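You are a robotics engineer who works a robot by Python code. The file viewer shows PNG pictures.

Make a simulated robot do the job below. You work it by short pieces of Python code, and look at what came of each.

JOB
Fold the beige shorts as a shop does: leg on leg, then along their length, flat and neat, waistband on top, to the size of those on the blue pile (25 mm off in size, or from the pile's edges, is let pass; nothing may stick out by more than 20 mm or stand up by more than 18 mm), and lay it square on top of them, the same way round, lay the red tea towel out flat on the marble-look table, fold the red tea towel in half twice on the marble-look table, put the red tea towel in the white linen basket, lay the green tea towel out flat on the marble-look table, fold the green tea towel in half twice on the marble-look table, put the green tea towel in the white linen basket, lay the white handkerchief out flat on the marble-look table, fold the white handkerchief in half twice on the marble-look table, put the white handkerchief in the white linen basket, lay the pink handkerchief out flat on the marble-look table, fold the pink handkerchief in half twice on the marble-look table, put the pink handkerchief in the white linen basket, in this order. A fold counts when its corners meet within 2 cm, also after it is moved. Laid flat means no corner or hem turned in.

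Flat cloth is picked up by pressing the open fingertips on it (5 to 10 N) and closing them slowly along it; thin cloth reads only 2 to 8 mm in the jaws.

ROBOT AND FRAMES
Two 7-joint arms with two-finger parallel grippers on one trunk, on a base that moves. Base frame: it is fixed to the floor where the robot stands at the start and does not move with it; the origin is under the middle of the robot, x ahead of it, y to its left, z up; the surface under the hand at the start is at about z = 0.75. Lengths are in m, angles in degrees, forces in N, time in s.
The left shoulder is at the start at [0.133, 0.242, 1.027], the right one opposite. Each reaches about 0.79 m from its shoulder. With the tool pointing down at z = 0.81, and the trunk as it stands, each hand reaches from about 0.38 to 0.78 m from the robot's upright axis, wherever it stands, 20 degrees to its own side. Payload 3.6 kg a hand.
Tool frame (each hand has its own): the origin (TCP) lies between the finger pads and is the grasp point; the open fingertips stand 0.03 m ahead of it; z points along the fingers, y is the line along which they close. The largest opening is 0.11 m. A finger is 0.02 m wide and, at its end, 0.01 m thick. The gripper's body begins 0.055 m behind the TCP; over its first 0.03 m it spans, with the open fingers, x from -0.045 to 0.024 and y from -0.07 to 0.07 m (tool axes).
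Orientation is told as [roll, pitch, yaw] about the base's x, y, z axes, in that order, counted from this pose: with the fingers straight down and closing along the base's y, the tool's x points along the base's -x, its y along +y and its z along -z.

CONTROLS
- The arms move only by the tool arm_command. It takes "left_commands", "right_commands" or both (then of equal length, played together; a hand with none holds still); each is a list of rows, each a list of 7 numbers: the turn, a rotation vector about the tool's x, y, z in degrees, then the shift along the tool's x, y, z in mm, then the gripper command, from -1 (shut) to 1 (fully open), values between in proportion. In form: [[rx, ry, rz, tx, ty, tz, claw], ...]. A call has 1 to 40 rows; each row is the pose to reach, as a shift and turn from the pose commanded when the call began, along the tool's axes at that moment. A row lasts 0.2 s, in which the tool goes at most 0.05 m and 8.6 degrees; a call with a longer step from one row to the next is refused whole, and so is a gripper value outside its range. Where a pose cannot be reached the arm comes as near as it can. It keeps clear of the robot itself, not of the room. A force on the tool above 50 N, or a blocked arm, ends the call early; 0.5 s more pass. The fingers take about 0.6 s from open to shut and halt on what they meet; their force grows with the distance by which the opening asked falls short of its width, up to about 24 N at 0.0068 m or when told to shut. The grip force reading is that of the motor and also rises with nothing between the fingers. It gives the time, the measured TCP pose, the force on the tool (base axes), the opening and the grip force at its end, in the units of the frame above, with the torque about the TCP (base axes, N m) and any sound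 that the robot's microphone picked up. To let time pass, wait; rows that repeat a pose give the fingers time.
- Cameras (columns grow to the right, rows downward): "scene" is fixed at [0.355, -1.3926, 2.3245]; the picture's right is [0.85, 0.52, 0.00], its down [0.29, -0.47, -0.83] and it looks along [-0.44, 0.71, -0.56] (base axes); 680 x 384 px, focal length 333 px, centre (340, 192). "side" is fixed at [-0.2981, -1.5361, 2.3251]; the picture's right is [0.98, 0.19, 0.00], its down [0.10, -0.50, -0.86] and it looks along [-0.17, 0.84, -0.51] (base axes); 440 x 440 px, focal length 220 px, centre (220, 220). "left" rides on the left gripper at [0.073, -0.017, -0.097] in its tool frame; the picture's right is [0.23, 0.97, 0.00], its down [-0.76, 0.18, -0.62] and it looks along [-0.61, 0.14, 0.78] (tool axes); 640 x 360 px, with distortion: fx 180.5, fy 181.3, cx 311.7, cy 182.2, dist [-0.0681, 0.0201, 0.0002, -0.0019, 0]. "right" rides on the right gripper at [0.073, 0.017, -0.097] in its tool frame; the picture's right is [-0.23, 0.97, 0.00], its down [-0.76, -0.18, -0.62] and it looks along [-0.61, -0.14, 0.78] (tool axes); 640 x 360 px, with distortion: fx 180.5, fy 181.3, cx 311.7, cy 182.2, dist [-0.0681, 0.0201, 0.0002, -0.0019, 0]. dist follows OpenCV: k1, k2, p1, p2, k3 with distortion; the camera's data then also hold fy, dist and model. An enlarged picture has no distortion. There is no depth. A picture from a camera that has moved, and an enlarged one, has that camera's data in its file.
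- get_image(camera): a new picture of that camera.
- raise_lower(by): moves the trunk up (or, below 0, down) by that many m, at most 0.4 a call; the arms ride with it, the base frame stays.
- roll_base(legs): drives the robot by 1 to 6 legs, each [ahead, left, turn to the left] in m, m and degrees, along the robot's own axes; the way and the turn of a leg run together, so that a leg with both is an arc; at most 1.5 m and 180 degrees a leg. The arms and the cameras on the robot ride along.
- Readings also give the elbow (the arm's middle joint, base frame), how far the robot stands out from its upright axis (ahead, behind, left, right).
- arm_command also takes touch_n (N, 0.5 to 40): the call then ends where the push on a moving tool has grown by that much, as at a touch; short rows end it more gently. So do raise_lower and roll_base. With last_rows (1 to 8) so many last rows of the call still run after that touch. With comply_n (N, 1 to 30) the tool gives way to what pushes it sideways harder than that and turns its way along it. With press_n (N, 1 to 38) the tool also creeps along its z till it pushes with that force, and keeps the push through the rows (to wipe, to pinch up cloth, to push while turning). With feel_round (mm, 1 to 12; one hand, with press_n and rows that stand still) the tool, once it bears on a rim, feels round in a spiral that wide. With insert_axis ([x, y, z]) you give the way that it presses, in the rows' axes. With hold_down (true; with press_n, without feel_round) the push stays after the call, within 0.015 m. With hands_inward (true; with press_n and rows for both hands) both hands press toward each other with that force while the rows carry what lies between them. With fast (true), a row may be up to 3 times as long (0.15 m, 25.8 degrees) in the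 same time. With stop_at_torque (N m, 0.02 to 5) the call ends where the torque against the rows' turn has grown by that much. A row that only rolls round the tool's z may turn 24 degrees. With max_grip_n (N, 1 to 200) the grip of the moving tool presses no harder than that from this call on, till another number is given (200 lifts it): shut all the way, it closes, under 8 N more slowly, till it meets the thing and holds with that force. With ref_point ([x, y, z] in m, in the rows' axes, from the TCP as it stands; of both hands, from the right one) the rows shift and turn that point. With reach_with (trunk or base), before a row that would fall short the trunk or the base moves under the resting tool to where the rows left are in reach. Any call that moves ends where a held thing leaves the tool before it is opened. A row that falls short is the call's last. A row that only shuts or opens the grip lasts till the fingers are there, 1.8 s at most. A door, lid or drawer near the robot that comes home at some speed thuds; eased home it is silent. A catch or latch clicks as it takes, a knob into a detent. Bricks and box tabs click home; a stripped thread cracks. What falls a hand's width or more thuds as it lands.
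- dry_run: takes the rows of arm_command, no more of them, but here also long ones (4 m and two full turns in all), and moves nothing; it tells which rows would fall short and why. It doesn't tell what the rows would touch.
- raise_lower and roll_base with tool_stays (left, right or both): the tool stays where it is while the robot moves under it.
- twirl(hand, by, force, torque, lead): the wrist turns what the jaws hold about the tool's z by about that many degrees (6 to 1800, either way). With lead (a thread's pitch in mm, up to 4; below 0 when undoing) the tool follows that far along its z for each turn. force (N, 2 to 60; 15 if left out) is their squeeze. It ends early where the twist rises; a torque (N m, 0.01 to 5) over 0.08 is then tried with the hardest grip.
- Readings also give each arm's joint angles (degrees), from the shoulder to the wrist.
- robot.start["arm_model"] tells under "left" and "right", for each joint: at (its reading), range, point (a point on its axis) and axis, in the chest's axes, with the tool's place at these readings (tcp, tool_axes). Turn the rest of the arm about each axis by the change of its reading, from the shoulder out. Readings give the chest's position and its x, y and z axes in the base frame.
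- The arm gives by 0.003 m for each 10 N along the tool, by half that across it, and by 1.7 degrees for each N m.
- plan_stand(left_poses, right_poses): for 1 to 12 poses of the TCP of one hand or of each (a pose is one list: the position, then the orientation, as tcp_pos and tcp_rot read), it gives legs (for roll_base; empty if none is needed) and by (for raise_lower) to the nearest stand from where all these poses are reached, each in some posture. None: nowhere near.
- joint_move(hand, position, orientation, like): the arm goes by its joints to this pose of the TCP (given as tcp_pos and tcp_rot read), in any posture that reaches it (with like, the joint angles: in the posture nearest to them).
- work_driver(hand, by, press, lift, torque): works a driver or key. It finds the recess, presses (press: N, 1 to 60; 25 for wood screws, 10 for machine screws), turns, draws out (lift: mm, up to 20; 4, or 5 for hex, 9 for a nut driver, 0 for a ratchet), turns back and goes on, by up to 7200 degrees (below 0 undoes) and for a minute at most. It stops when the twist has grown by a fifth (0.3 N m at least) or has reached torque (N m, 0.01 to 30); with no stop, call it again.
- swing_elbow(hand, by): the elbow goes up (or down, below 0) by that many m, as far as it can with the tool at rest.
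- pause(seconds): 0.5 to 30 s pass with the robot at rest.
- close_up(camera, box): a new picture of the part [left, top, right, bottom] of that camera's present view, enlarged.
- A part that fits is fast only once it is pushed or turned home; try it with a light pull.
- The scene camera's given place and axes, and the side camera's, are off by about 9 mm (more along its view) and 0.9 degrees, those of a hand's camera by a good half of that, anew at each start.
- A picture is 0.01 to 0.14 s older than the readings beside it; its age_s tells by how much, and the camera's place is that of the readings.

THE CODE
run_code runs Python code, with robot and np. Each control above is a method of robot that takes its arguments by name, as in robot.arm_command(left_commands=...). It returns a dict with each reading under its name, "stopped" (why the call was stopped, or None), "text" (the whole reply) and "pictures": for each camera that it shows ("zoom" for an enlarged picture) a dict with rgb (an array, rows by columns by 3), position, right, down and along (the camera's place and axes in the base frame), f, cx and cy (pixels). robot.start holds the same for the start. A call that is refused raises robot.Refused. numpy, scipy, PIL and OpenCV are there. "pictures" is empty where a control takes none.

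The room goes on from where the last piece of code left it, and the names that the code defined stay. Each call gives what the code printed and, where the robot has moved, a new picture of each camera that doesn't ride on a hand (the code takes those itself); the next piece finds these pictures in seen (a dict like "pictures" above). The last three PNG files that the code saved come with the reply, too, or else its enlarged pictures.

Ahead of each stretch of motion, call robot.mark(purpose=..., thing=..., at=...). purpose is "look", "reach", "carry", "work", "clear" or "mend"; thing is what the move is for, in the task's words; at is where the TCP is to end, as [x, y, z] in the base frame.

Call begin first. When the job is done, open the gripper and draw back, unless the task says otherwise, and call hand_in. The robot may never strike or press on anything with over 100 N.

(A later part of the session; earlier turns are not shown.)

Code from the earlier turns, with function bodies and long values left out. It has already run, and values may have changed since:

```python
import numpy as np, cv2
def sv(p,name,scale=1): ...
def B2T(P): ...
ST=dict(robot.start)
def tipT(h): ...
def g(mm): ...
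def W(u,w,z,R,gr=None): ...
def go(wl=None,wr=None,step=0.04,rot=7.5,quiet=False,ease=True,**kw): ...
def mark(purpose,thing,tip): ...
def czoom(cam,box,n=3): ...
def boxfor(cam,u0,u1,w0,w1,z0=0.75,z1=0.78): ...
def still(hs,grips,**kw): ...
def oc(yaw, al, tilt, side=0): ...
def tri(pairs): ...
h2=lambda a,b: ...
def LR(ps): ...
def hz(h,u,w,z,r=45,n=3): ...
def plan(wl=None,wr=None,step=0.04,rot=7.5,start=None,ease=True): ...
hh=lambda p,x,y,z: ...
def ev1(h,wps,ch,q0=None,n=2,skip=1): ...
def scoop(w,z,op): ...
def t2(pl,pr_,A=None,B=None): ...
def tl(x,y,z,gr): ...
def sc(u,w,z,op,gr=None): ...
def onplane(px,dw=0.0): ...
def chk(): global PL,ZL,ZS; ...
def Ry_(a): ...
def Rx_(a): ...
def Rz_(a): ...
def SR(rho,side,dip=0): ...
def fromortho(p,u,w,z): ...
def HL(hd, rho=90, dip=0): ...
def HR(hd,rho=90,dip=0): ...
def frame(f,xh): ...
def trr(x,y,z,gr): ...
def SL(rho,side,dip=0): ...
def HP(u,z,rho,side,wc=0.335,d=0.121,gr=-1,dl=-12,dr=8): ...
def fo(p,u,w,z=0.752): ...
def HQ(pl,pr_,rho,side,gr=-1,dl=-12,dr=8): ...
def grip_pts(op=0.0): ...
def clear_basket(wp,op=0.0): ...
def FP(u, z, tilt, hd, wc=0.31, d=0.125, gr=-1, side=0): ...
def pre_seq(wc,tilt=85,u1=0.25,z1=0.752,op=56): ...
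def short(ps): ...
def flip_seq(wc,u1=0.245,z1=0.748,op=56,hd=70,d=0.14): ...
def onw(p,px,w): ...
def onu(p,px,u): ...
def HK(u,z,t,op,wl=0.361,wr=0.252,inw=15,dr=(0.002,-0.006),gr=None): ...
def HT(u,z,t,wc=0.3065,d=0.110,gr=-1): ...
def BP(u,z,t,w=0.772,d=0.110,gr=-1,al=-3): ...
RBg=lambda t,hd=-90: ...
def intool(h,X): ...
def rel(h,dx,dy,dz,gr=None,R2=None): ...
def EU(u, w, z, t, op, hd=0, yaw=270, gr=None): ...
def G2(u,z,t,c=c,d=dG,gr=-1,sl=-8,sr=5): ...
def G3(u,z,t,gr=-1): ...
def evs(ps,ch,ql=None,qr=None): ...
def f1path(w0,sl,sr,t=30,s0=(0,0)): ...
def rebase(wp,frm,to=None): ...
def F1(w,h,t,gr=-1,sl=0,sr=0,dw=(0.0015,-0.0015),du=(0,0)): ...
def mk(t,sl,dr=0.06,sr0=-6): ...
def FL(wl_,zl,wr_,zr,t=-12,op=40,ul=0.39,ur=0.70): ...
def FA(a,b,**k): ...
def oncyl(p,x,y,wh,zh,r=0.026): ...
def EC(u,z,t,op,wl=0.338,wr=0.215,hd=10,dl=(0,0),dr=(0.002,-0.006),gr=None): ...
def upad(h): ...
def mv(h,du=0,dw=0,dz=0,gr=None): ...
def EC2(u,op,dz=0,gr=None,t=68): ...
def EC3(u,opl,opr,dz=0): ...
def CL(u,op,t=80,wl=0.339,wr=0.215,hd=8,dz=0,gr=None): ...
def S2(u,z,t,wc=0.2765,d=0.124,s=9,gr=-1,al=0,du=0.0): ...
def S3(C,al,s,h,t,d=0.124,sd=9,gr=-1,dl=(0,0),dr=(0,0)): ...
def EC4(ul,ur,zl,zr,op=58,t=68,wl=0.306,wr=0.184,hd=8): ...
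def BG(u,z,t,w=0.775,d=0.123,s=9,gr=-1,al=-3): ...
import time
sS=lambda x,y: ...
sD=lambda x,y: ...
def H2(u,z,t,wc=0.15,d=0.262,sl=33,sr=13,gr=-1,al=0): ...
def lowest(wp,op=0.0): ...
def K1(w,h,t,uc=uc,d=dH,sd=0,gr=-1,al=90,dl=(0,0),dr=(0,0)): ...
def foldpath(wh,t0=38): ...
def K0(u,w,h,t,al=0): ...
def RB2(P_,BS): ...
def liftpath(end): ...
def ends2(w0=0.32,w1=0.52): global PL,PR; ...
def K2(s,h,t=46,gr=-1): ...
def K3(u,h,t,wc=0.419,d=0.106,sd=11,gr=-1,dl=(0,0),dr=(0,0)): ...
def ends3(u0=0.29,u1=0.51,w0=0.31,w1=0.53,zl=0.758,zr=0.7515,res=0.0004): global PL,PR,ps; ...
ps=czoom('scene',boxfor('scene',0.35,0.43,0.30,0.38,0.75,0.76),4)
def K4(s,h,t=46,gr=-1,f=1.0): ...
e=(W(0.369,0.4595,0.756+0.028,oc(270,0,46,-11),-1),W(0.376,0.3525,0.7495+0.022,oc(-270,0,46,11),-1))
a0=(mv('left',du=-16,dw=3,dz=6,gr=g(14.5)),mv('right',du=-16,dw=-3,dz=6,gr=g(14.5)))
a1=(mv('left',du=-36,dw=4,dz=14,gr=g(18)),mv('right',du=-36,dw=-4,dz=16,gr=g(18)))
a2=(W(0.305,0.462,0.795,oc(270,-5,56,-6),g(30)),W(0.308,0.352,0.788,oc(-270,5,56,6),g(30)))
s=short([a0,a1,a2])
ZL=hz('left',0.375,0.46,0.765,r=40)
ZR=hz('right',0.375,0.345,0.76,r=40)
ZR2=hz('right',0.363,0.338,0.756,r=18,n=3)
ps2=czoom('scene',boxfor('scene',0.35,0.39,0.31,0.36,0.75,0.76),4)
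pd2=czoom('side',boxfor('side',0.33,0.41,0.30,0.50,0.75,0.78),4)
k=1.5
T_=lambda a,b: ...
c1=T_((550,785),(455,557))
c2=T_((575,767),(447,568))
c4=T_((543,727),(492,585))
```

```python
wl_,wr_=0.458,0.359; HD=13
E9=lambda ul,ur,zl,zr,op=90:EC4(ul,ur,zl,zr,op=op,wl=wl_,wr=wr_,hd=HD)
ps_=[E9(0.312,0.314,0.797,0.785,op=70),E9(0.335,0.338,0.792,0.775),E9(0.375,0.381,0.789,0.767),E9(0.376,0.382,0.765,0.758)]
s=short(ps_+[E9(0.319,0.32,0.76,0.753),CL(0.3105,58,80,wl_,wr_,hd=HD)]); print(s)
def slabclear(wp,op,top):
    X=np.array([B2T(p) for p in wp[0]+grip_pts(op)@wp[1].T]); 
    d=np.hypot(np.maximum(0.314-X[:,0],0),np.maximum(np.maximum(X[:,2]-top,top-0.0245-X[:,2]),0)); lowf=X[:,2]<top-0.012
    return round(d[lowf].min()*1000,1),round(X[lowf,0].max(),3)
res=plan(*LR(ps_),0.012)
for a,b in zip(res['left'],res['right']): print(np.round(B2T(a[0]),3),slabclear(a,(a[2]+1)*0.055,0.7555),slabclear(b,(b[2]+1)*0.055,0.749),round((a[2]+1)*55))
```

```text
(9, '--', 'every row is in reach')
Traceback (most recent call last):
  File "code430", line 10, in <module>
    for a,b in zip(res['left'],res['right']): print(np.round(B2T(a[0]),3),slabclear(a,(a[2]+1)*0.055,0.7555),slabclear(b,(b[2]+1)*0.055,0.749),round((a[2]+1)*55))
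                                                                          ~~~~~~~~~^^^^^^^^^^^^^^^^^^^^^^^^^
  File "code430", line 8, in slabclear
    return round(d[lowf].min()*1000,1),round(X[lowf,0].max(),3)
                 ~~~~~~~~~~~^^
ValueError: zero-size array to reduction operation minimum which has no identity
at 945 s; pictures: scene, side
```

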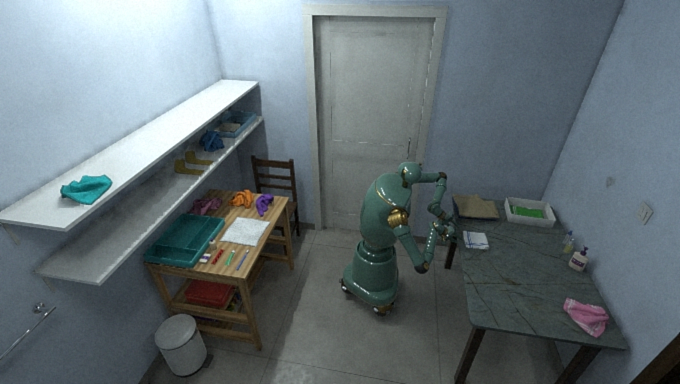

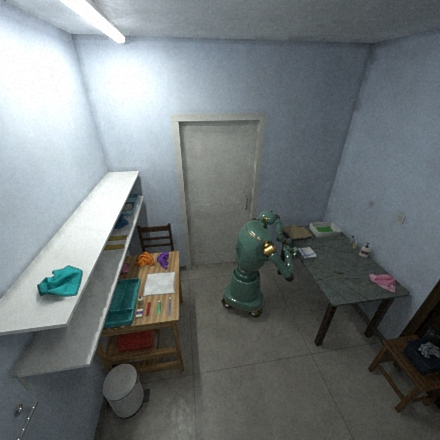

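```python
def slabclear(wp,op,top):
    X=np.array([B2T(p) for p in wp[0]+grip_pts(op)@wp[1].T]); lowf=X[:,2]<top-0.012
    if not lowf.any(): return (99,0)
    d=np.hypot(np.maximum(0.314-X[:,0],0),np.maximum(np.maximum(X[:,2]-top,top-0.0245-X[:,2]),0))
    return float(round(d[lowf].min()*1000,1)),float(round(X[lowf,0].max(),3))
ps_=[E9(0.316,0.318,0.797,0.785,op=90),E9(0.34,0.343,0.792,0.775),E9(0.375,0.381,0.789,0.767),E9(0.376,0.382,0.765,0.758)]
res=plan(*LR(ps_),0.012)
cl=[(slabclear(a,(a[2]+1)*0.055,0.7555),slabclear(b,(b[2]+1)*0.055,0.749)) for a,b in zip(res['left'],res['right'])]; print(cl)
assert min(min(a[0],b[0]) for a,b in cl)>5 and short(ps_)[1]=='--'
mark('reach','folded white handkerchief',(0.376,wl_,0.76))
go(*LR(ps_[:1]),step=0.015,rot=5,quiet=True); print(ST['left_grip_width'],ST['right_grip_width'])
assert min(ST['left_grip_width'],ST['right_grip_width'])>0.086
go(*LR(ps_[1:]),step=0.012,quiet=True)
F0={h:np.array(ST[h+'_force']) for h in('left','right')}; print(F0,upad('left'),upad('right'))
r=go([mv('left',dz=-8.5)],[mv('right',dz=-8.5)],step=0.0014,ease=False,touch_n=2.5,quiet=True)
print(r['stopped'],upad('left'),upad('right'),{h:np.round(np.array(ST[h+'_force'])-F0[h],1) for h in F0})
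ZL=hz('left',0.365,0.46,0.76,r=45); ZR=hz('right',0.37,0.35,0.753,r=45); sv(np.clip(np.vstack([ZL['rgb'],ZR['rgb']])*1.3,0,255),'c.png',1.5)
ps=czoom('scene',boxfor('scene',0.31,0.53,0.29,0.51),2); sv(np.clip(ps['rgb']*1.2,0,255),'b.png',2)
```

```text
[((99, 0), (99, 0)), ((29.1, 0.285), (26.9, 0.287)), ((26.9, 0.287), (25.0, 0.289)), ((30.8, 0.286), (31.3, 0.288)), ((32.2, 0.288), (35.3, 0.29)), ((25.7, 0.299), (32.5, 0.302)), ((21.9, 0.311), (30.7, 0.315)), ((18.1, 0.324), (28.0, 0.328)), ((13.7, 0.336), (24.5, 0.341)), ((11.6, 0.344), (23.5, 0.35)), ((15.6, 0.345), (25.9, 0.351)), ((27.3, 0.346), (27.2, 0.352)), ((33.1, 0.346), (27.1, 0.352))]
  >> left joints allow a turn about the tool's z of: [260.0, -230.0] | right joints allow a turn about the tool's z of: [160.0, -260.0] | stops so far: 1
0.0897 0.0896
  >> left joints allow a turn about the tool's z of: [250.0, -230.0] | right joints allow a turn about the tool's z of: [170.0, -250.0] | stops so far: 1
{'left': array([ 1.1,  0.8, -2.4]), 'right': array([ 0.1, -0.2, -1. ])} [0.3774 0.4582 0.7645] [0.3816 0.3583 0.7583]
  >> left joints allow a turn about the tool's z of: [250.0, -230.0] | right joints allow a turn about the tool's z of: [170.0, -250.0] | stops so far: 1 | stopped in row 7 (left hand): the force on the tool changed by as much as was asked; the commanded pose now lies on the row's line, as far along as the tool got
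stopped in row 7 (left hand): the force on the tool changed by as much as was asked; the commanded pose now lies on the row's line, as far along as the tool got [0.3772 0.4582 0.7602] [0.3817 0.3588 0.7529] {'left': array([0. , 0. , 1.9]), 'right': array([-0.5,  0. ,  0.5])}
at 950 s; pictures: scene, side, c.png, b.png
```

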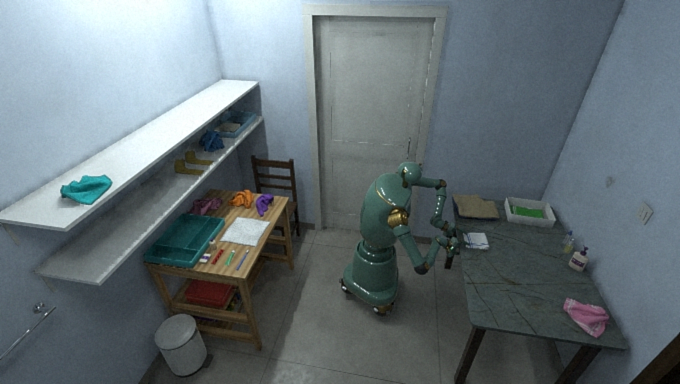

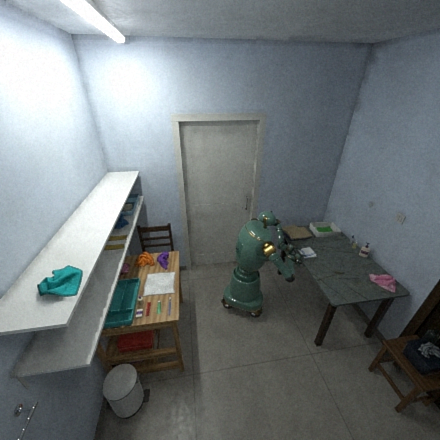

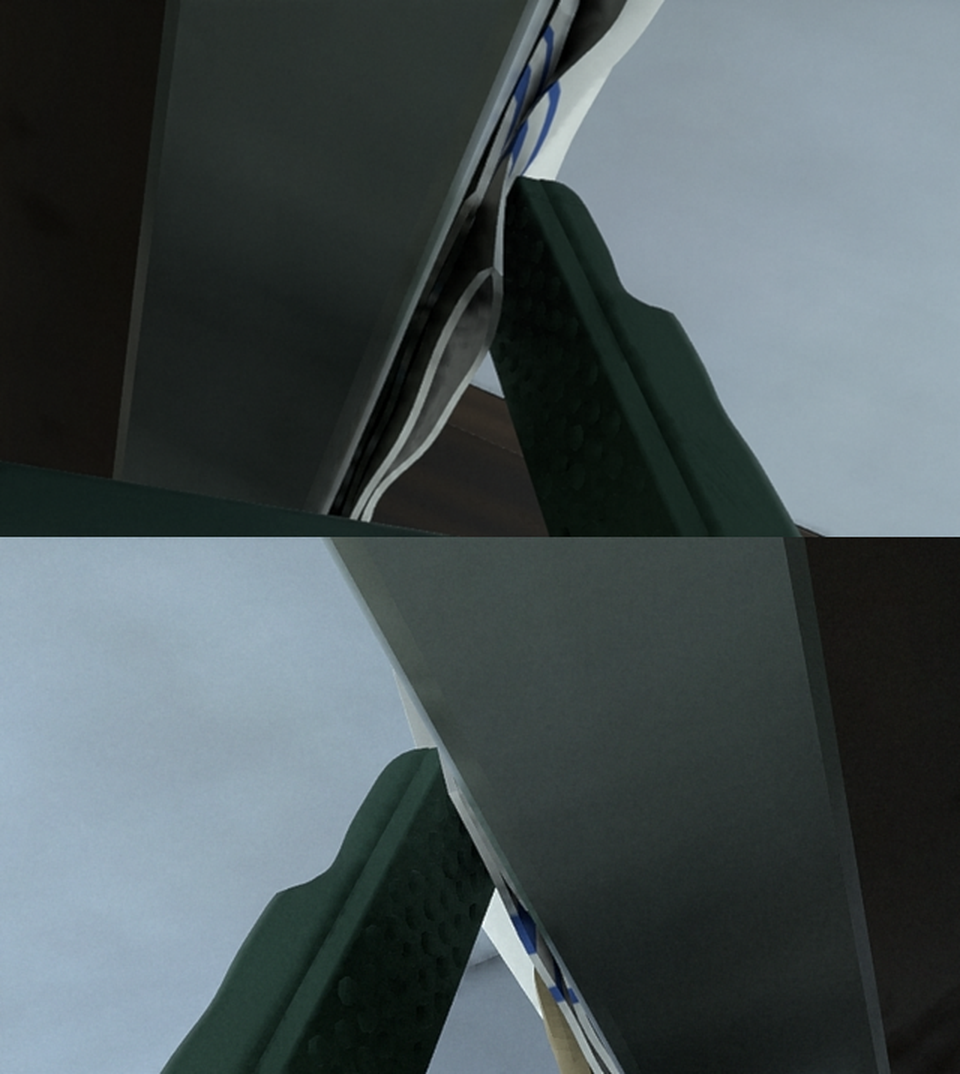

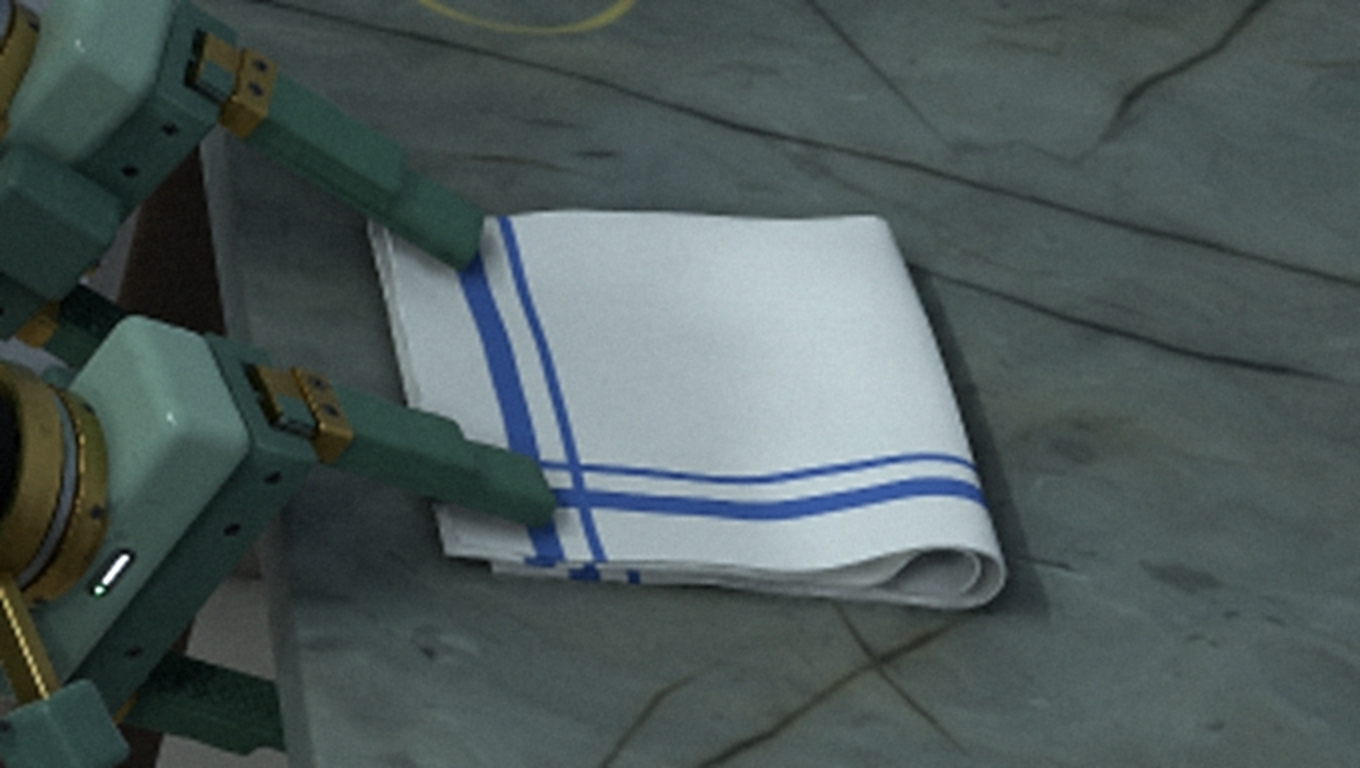

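```python
mark('work','folded white handkerchief, slide to the edge',(0.32,wl_,0.76))
go([mv('left',dz=-0.8),mv('left',du=-3,dz=-0.9),mv('left',du=-57,dz=-0.9)],[mv('right',dz=-1.6),mv('right',du=-3,dz=-1.7),mv('right',du=-61,dz=-1.7)],step=0.006,ease=False,quiet=True)
print(upad('left'),upad('right'),{h:np.round(np.array(ST[h+'_force'])-F0[h],1) for h in F0})
ZL=hz('left',0.31,0.46,0.755,r=45); ZR=hz('right',0.31,0.355,0.749,r=45)
sv(np.clip(ZL['rgb']*1.3,0,255),'a.png',2); sv(np.clip(ZR['rgb']*1.3,0,255),'b.png',2)
ps=czoom('scene',boxfor('scene',0.28,0.46,0.31,0.51),2); sv(np.clip(ps['rgb']*1.2,0,255),'c.png',2)
```

```text
>> left joints allow a turn about the tool's z of: [260.0, -230.0] | right joints allow a turn about the tool's z of: [170.0, -250.0] | stops so far: 1
[0.3201 0.4589 0.76  ] [0.3207 0.3586 0.7522] {'left': array([0.4, 0.4, 2.5]), 'right': array([0.7, 0.3, 2.8])}
at 953 s; pictures: scene, side, a.png, b.png, c.png
```

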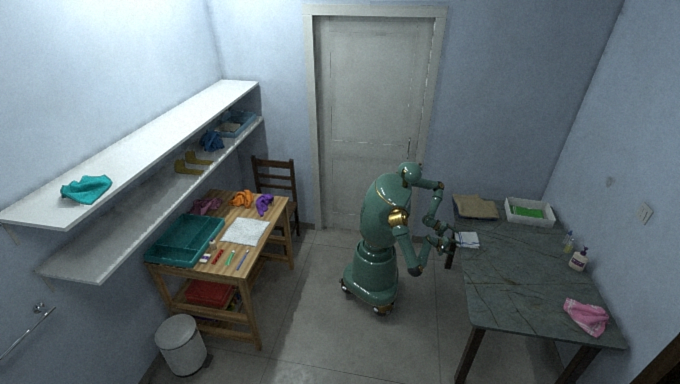

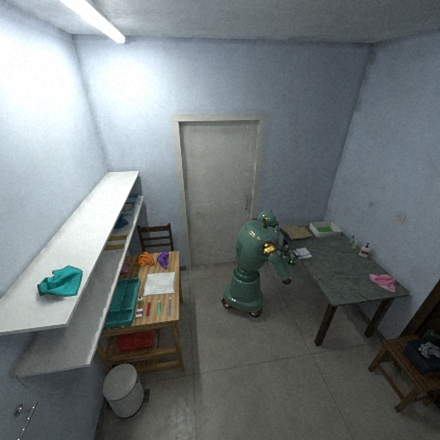

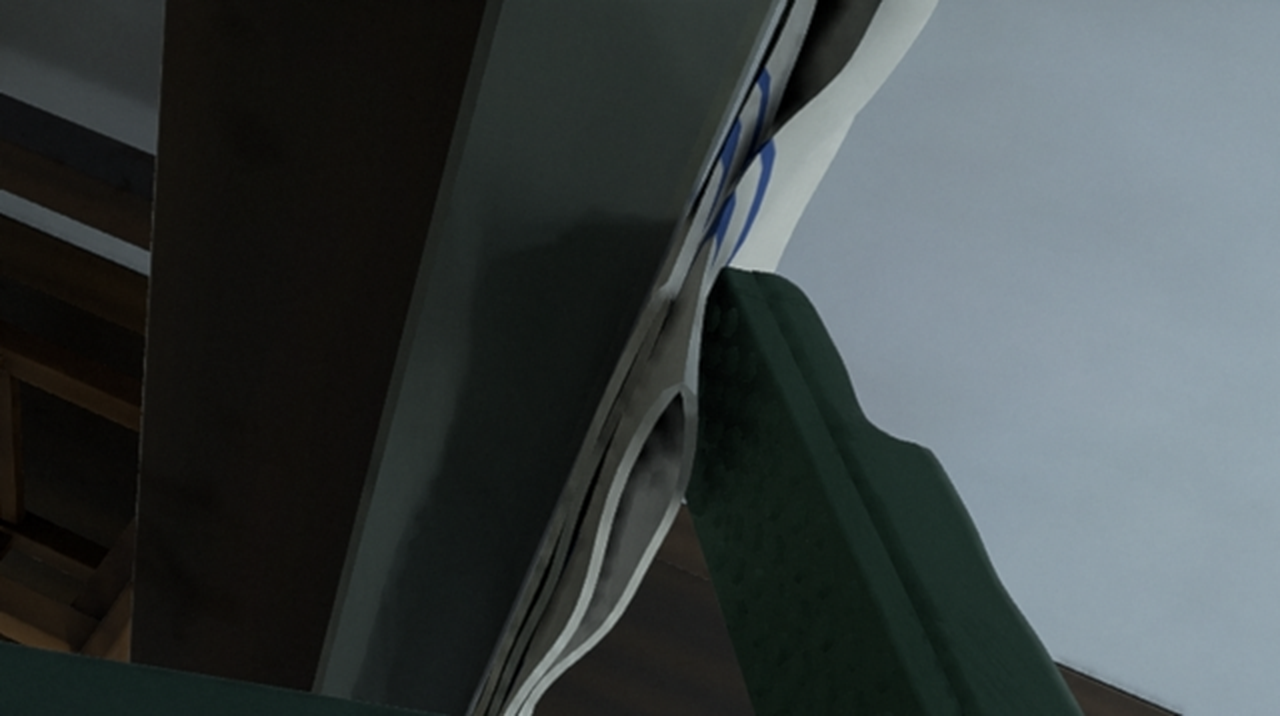

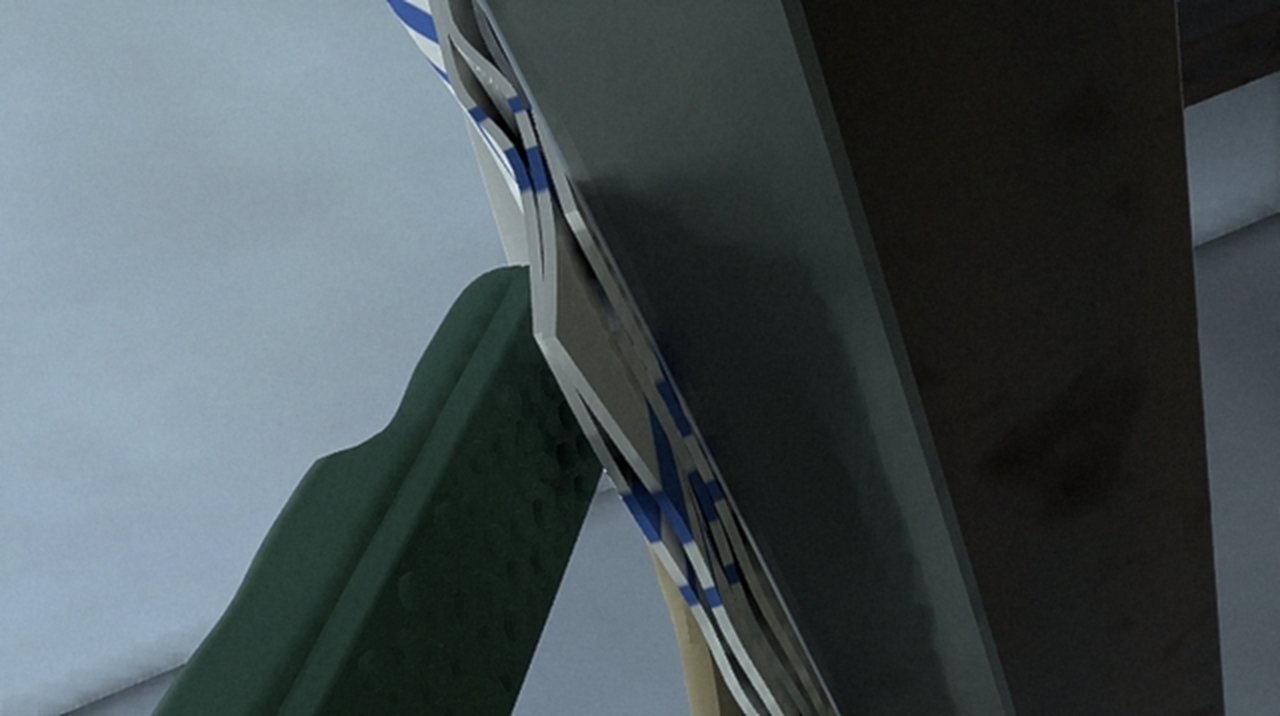

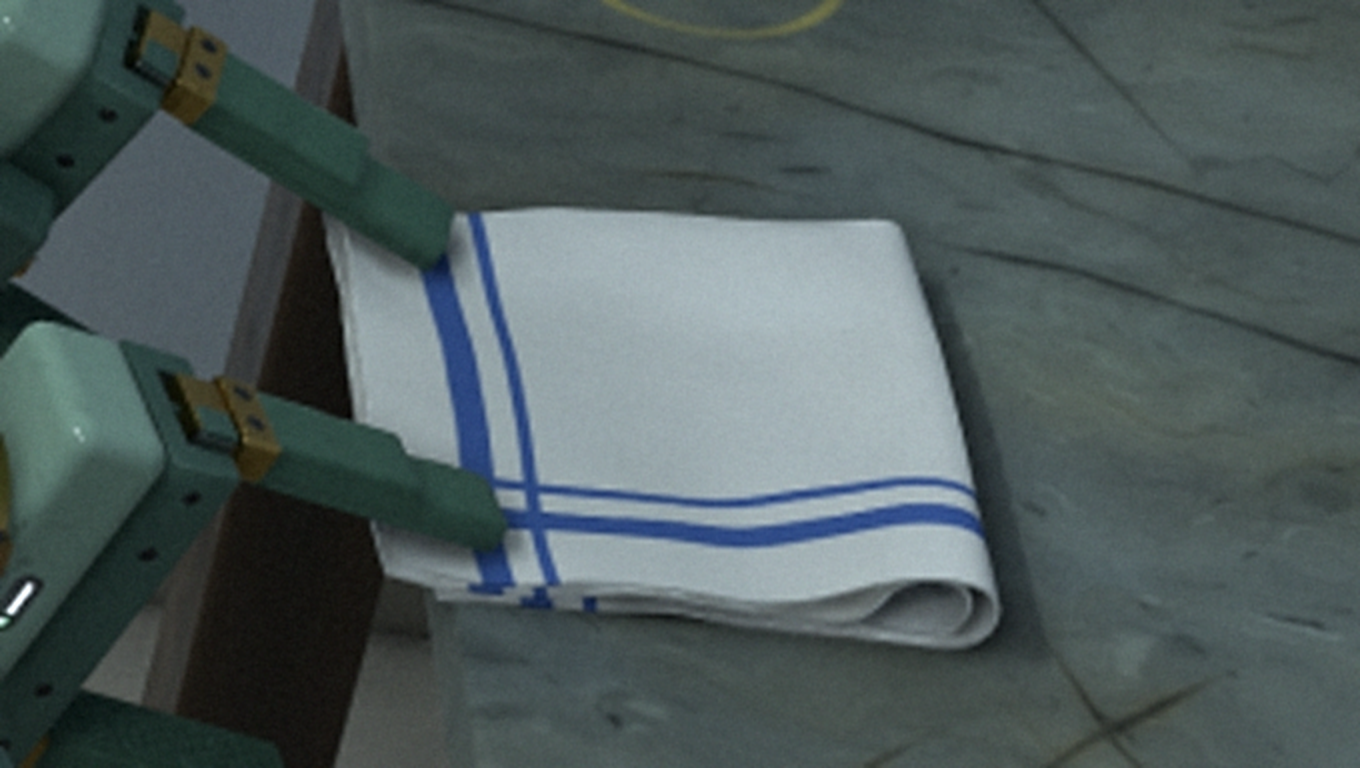

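```python
print('c4',t2((572,214),(437,599),ZR,ps),'c2',t2((543,338),(384,576),ZR,ps))
# lower hem: stripe centre is 26 mm from the side hem
c4=t2((572,214),(437,599),ZR,ps)[0]
for nm,px,w in(('under thick',(675,407),c4[1]+0.026),('under thin',(716,493),c4[1]+0.039),('2nd thick',(704,497),c4[1]+0.038),('top2 thick',(677,517),c4[1]+0.028)):
    print(nm,onw(ZR,px,w))
print('left low fold',onw(ZL,(665,292),0.476),onw(ZL,(665,292),0.473),'top fold',onw(ZL,(683,385),0.472),t2((683,385),(325,215),ZL,ps))
```

```text
c4 (array([0.3096, 0.3311, 0.748 ]), array([2.9, 2.9])) c2 (array([0.2952, 0.3308, 0.7536]), array([3., 3.]))
under thick [0.3051 0.3571 0.749 ]
under thin [0.3037 0.3701 0.7492]
2nd thick [0.303  0.3691 0.7504]
top2 thick [0.2929 0.3591 0.7527]
left low fold [0.3037 0.476  0.7551] [0.3075 0.473  0.7552] top fold [0.2969 0.472  0.7602] (array([0.2946, 0.4699, 0.7567]), array([4.7, 4.7]))
at 953 s; pictures: none, as the robot has not moved
```

```python
go([mv('left',du=-2.5,dz=-0.9)],[mv('right',du=-2.5,dz=-0.9)],step=0.006,ease=False,quiet=True)
RC=lambda u,z,op,t=80,w=wr_,gr=None:W(u,w,z,oc(-270,HD,t),g(op) if gr is None else gr)
pr_=[E9(0,0.3165,0,0.760)[1],RC(0.2995,0.7515,60)]
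s=short([(mv('left'),x) for x in pr_+[RC(0.303,0.766,0,75),RC(0.3155,0.7655,0,72)]]); print(s); assert s[1]=='--'
mark('mend','white handkerchief top corners',(0.2995,wr_,0.7515))
go(None,pr_,step=0.014,rot=5,quiet=True)
print(upad('left'),tipT('right'),{h:np.round(np.array(ST[h+'_force'])-F0[h],1) for h in F0},ST['right_grip_width'])
ZR=hz('right',0.30,0.355,0.751,r=45); sv(np.clip(ZR['rgb']*1.3,0,255),'b.png',2)
ps=czoom('scene',boxfor('scene',0.27,0.37,0.31,0.41),2); sv(np.clip(ps['rgb']*1.2,0,255),'c.png',2)
```

```text
>> left joints allow a turn about the tool's z of: [260.0, -230.0] | right joints allow a turn about the tool's z of: [170.0, -250.0] | stops so far: 1
(6, '--', 'every row is in reach')
  >> right joints allow a turn about the tool's z of: [200.0, -260.0] | stops so far: 1
[0.3182 0.4583 0.7595] [0.29932014 0.35881685 0.75098746] {'left': array([0.4, 0.3, 3.6]), 'right': array([-0.1, -0.3, -0.3])} 0.0599
at 955 s; pictures: scene, side, b.png, c.png
```

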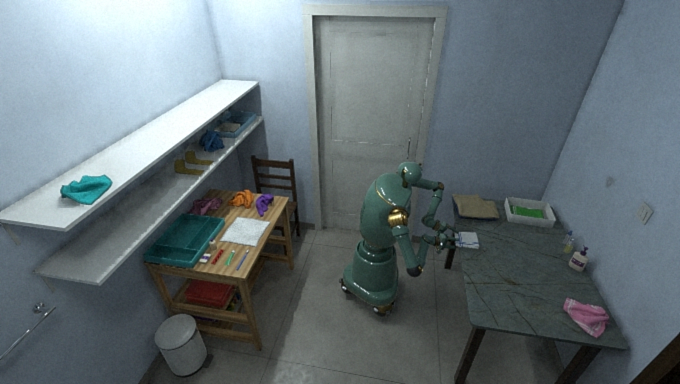

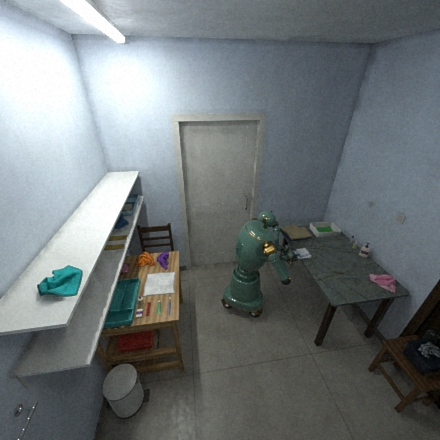

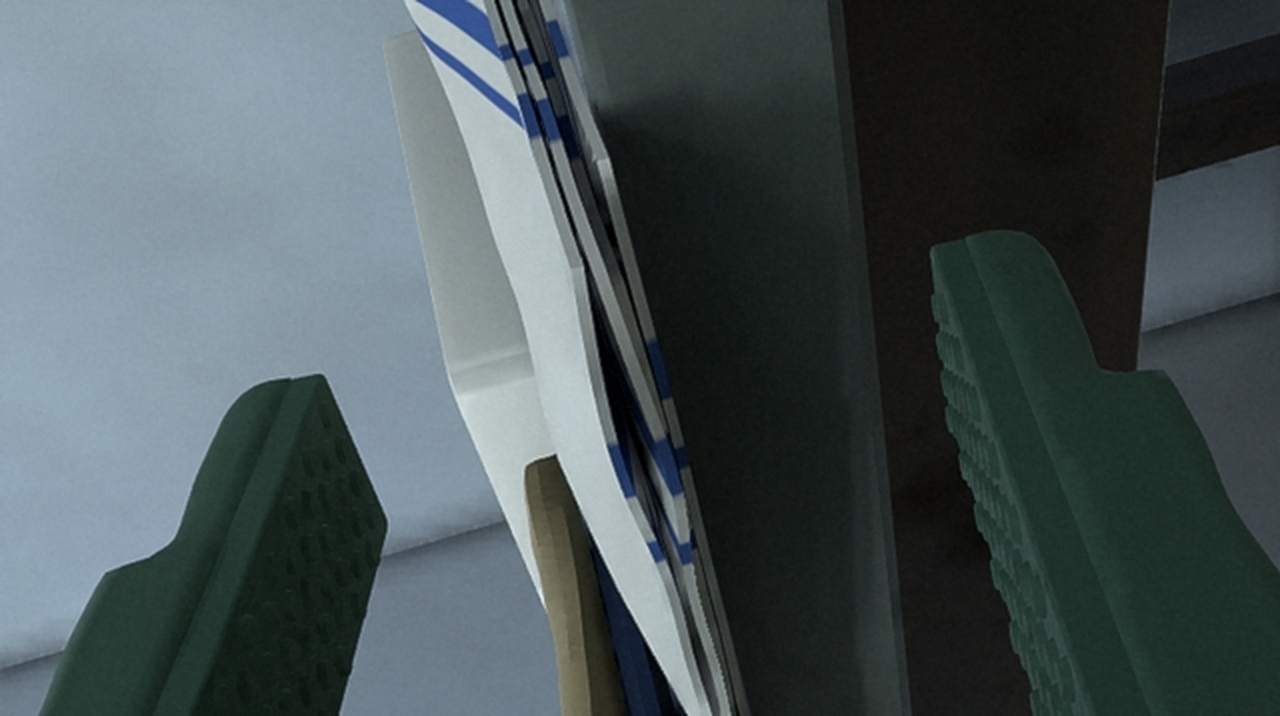

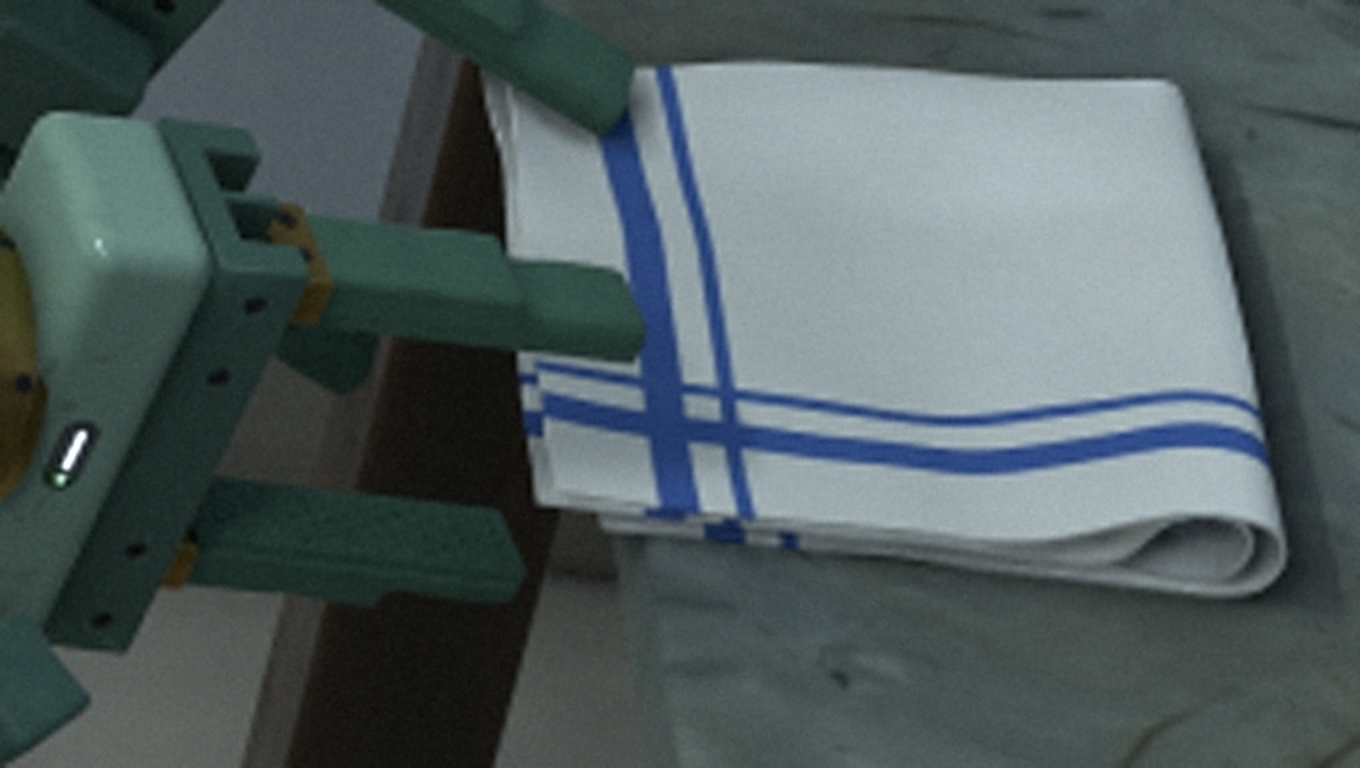

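```python
for nm,a,b in(('c4',(604,158),(603,528)),('c2',(590,262),(537,504)),('c1',(577,266),(551,492)),('top1 thick',(622,470),(544,406)),('top2 thick',(666,467),(526,424))):
    X,e=t2(a,b,ZR,ps); print(nm,X,e,intool('right',X))
c4=t2((604,158),(603,528),ZR,ps)[0]
for nm,px,w in(('under thick',(660,370),c4[1]+0.026),('under thin',(682,458),c4[1]+0.039)):
    X=onw(ZR,px,w); print(nm,X,intool('right',X))
```

```text
c4 [0.3053 0.3312 0.7481] [2.7 2.7] [28.3  2.9  0.3]
c2 [0.2909 0.331  0.7523] [2.6 2.6] [ 25.3   1.2 -14.3]
c1 [0.2937 0.3335 0.7536] [2.4 2.4] [ 23.5  -0.6 -11.3]
top1 thick [0.2936 0.3587 0.7551] [2.6 2.6] [-1.1 -3.1 -6.2]
top2 thick [0.2906 0.3571 0.7508] [2.6 2.6] [-0.2  1.8 -8.7]
under thick [0.3013 0.3572 0.7497] [2.  1.  1.8]
under thin [0.3009 0.3702 0.7497] [-10.8   0.6   4.2]
at 955 s; pictures: none, as the robot has not moved
```

```python
mark('mend','white handkerchief top corners',(0.3155,wr_+0.003,0.7655))
a=rel('right',0,0,-0.7)
go(None,[(a[0],a[1],g(42))],quiet=True)
still(['right'],[g(30),g(21),g(14),-1]); print(ST['right_grip_width'],ST['right_gripper_force'],tipT('right'))
ZR=hz('right',0.30,0.355,0.751,r=45); sv(np.clip(ZR['rgb']*1.3,0,255),'b.png',2)
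```

```text
>> right joints allow a turn about the tool's z of: [200.0, -260.0] | stops so far: 1
  >> left_mean force: [1.5, 1.23, 1.23] | right_mean force: [-0.17, -0.32, -0.92] | right joints allow a turn about the tool's z of: [200.0, -260.0] | stops so far: 1
0.0027 24.0 [0.29942973 0.35910974 0.75093901]
at 957 s; pictures: scene, side, b.png
```

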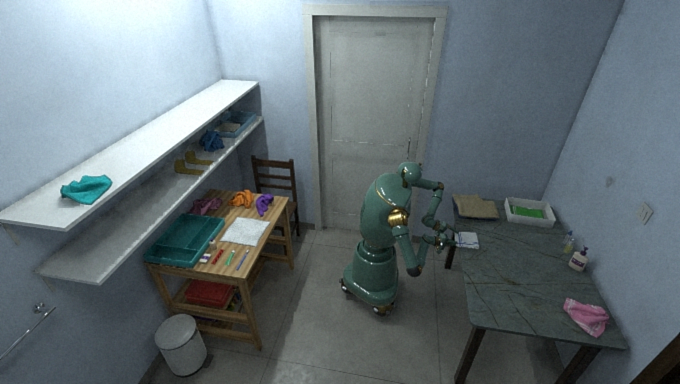

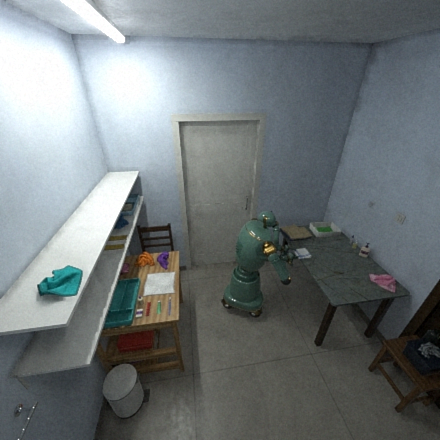

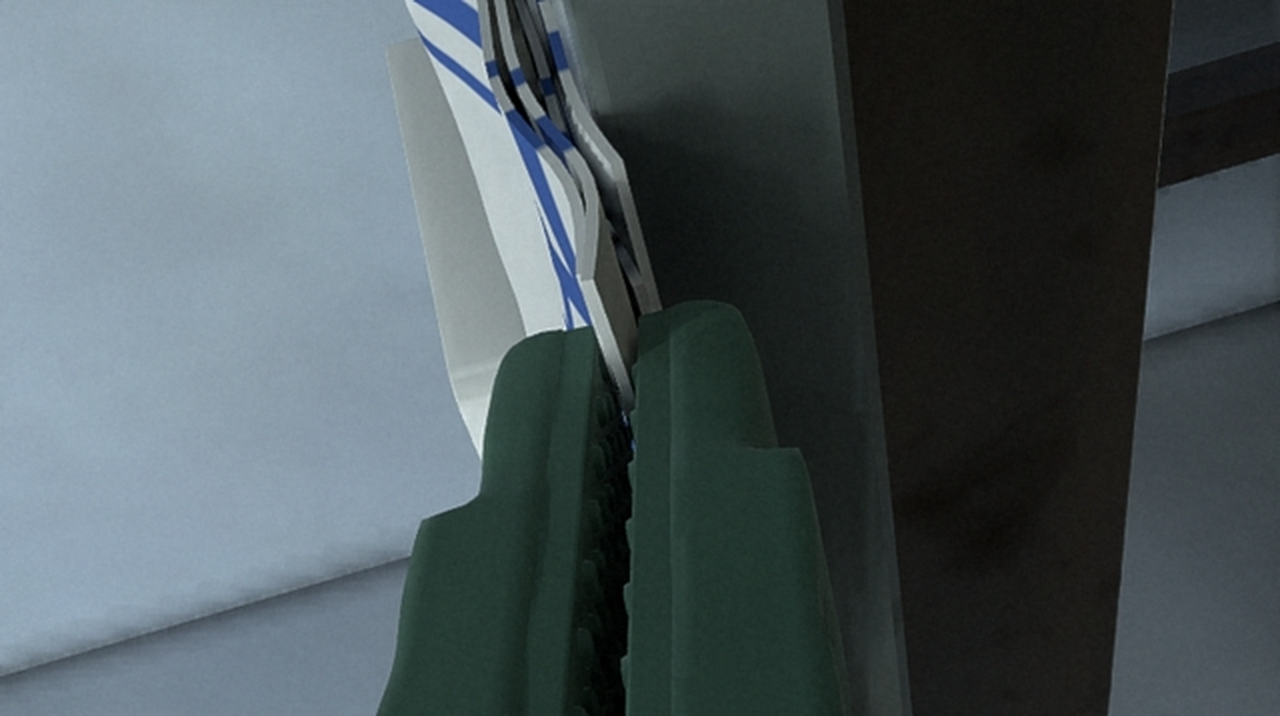

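```python
pr_=[RC(0.2985,0.758,0,80,wr_+0.0005,-1),RC(0.302,0.767,0,77,wr_+0.0015,-1),RC(0.315,0.7665,0,74,wr_+0.003,-1)]
go(None,pr_,step=0.007,rot=3,quiet=True)
print(upad('left'),tipT('right'),{h:np.round(np.array(ST[h+'_force'])-F0[h],1) for h in F0},ST['right_grip_width'])
ZR=hz('right',0.31,0.35,0.756,r=45); sv(np.clip(ZR['rgb']*1.3,0,255),'b.png',2)
ps=czoom('scene',boxfor('scene',0.27,0.37,0.31,0.41),2); sv(np.clip(ps['rgb']*1.2,0,255),'c.png',2)
```

```text
>> right joints allow a turn about the tool's z of: [160.0, -260.0] | stops so far: 1
[0.3182 0.4582 0.7595] [0.31430437 0.3621404  0.76603032] {'left': array([0.3, 0.4, 3.7]), 'right': array([-0.4, -0.1, -0.2])} 0.0027
at 959 s; pictures: scene, side, b.png, c.png
```

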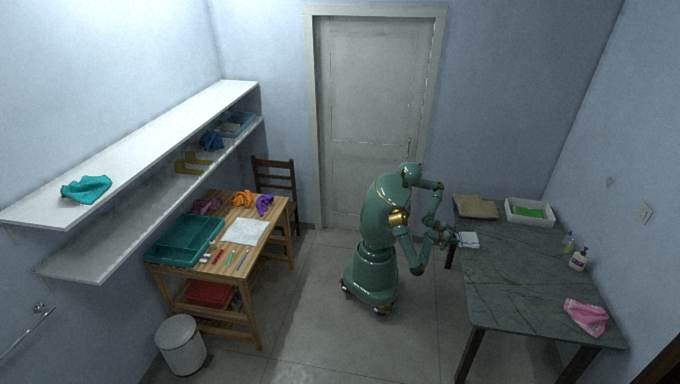

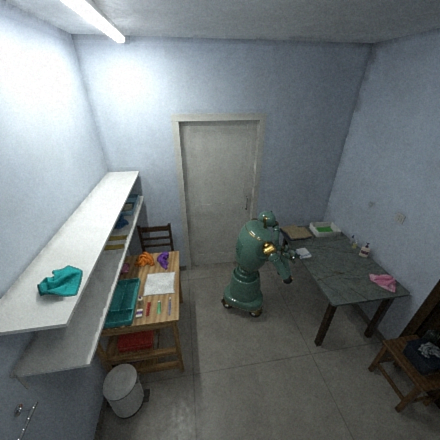

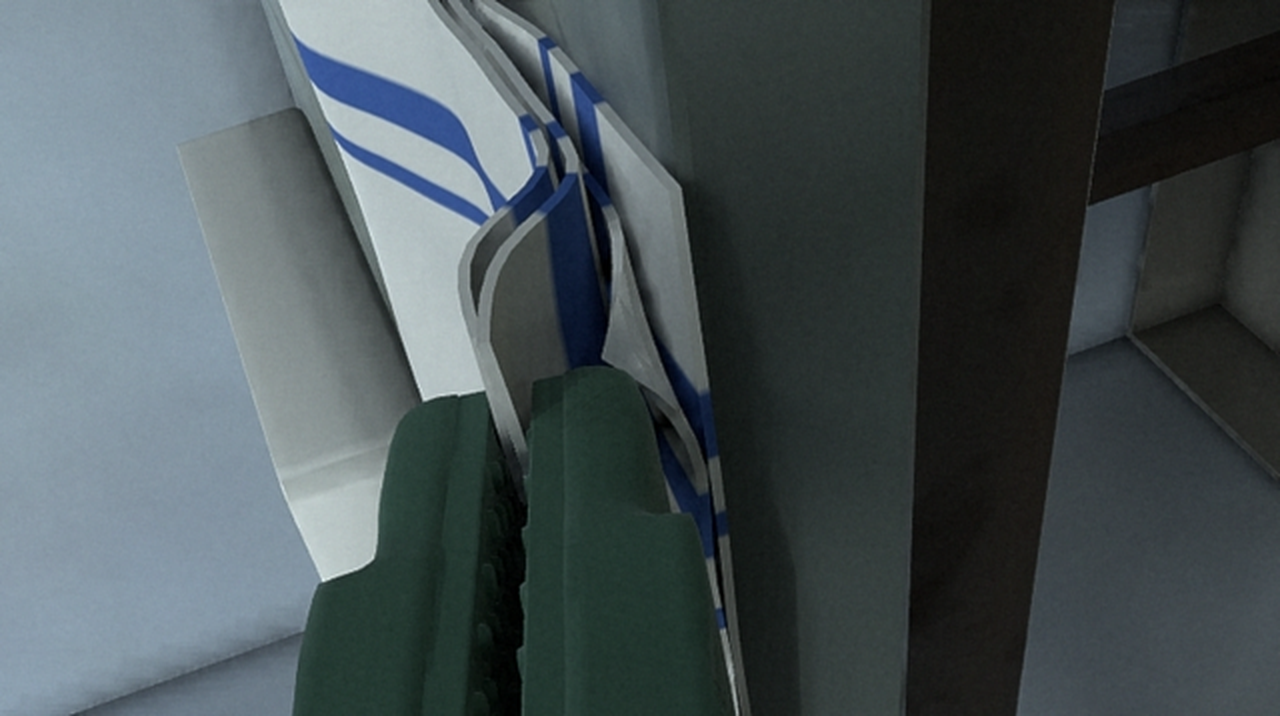

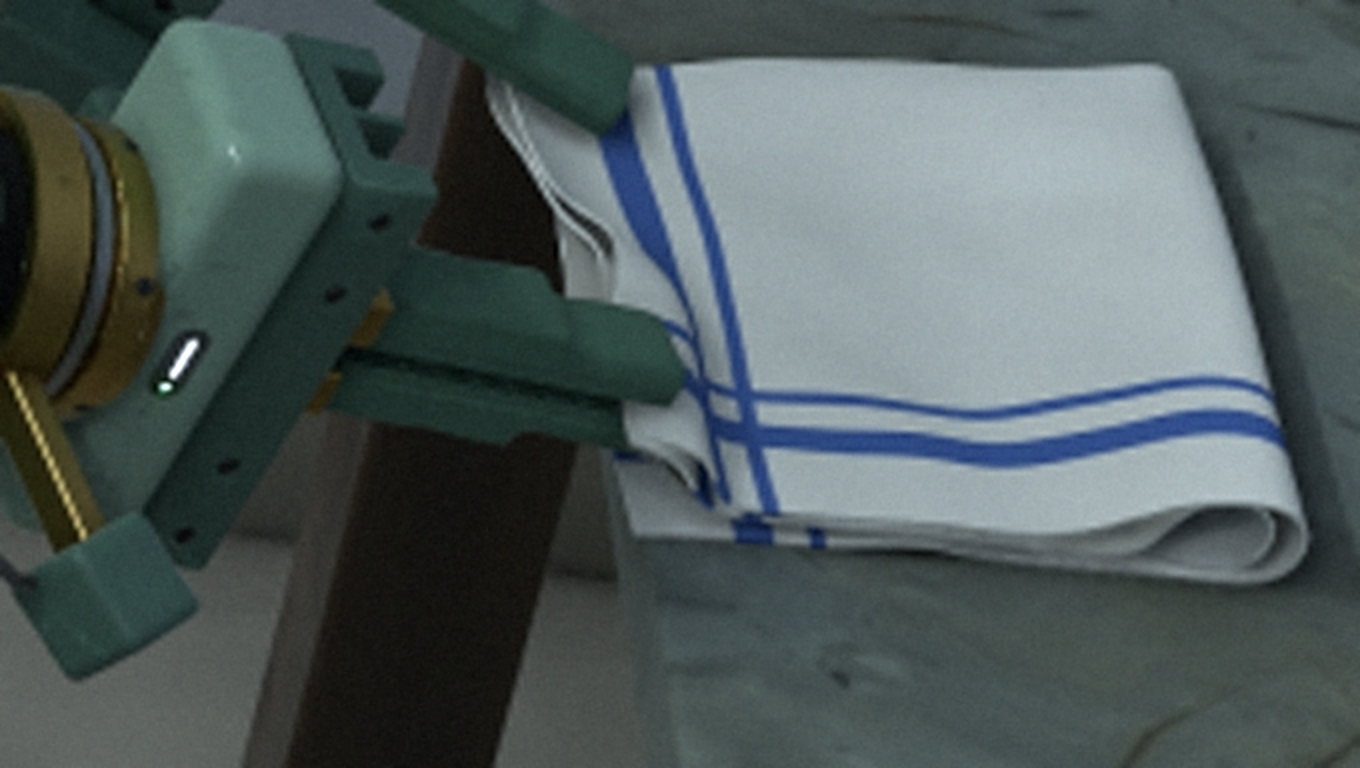

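```python
LC=lambda u,z,op,t=80,w=wl_,gr=None:W(u,w,z,oc(270,-HD,t),g(op) if gr is None else gr)
pl_=[E9(0.3165,0,0.772,0)[0],LC(0.298,0.762,64)]
pr_=[RC(0.311,0.767,0,74,wr_+0.003,-1),RC(0.308,0.768,0,74,wr_+0.003,-1)]
s=short(list(zip(pl_,pr_))); print(s); assert s[1]=='--'
mark('mend','white handkerchief top half',(0.298,wl_,0.762))
go(pl_,pr_,step=0.014,rot=5,quiet=True)
print(tipT('left'),tipT('right'),ST['left_grip_width'],ST['right_grip_width'])
ZL=hz('left',0.30,0.46,0.76,r=45); sv(np.clip(ZL['rgb']*1.3,0,255),'a.png',2)
ZR=hz('right',0.31,0.35,0.756,r=45); sv(np.clip(ZR['rgb']*1.3,0,255),'b.png',2)
ps=czoom('scene',boxfor('scene',0.27,0.40,0.32,0.50),2); sv(np.clip(ps['rgb']*1.2,0,255),'c.png',2)
```

```text
(3, '--', 'every row is in reach')
  >> left joints allow a turn about the tool's z of: [270.0, -230.0] | right joints allow a turn about the tool's z of: [170.0, -260.0] | stops so far: 1
[0.2977349  0.45846995 0.76118147] [0.30869913 0.36124222 0.76793038] 0.0637 0.0027
at 960 s; pictures: scene, side, a.png, b.png, c.png
```

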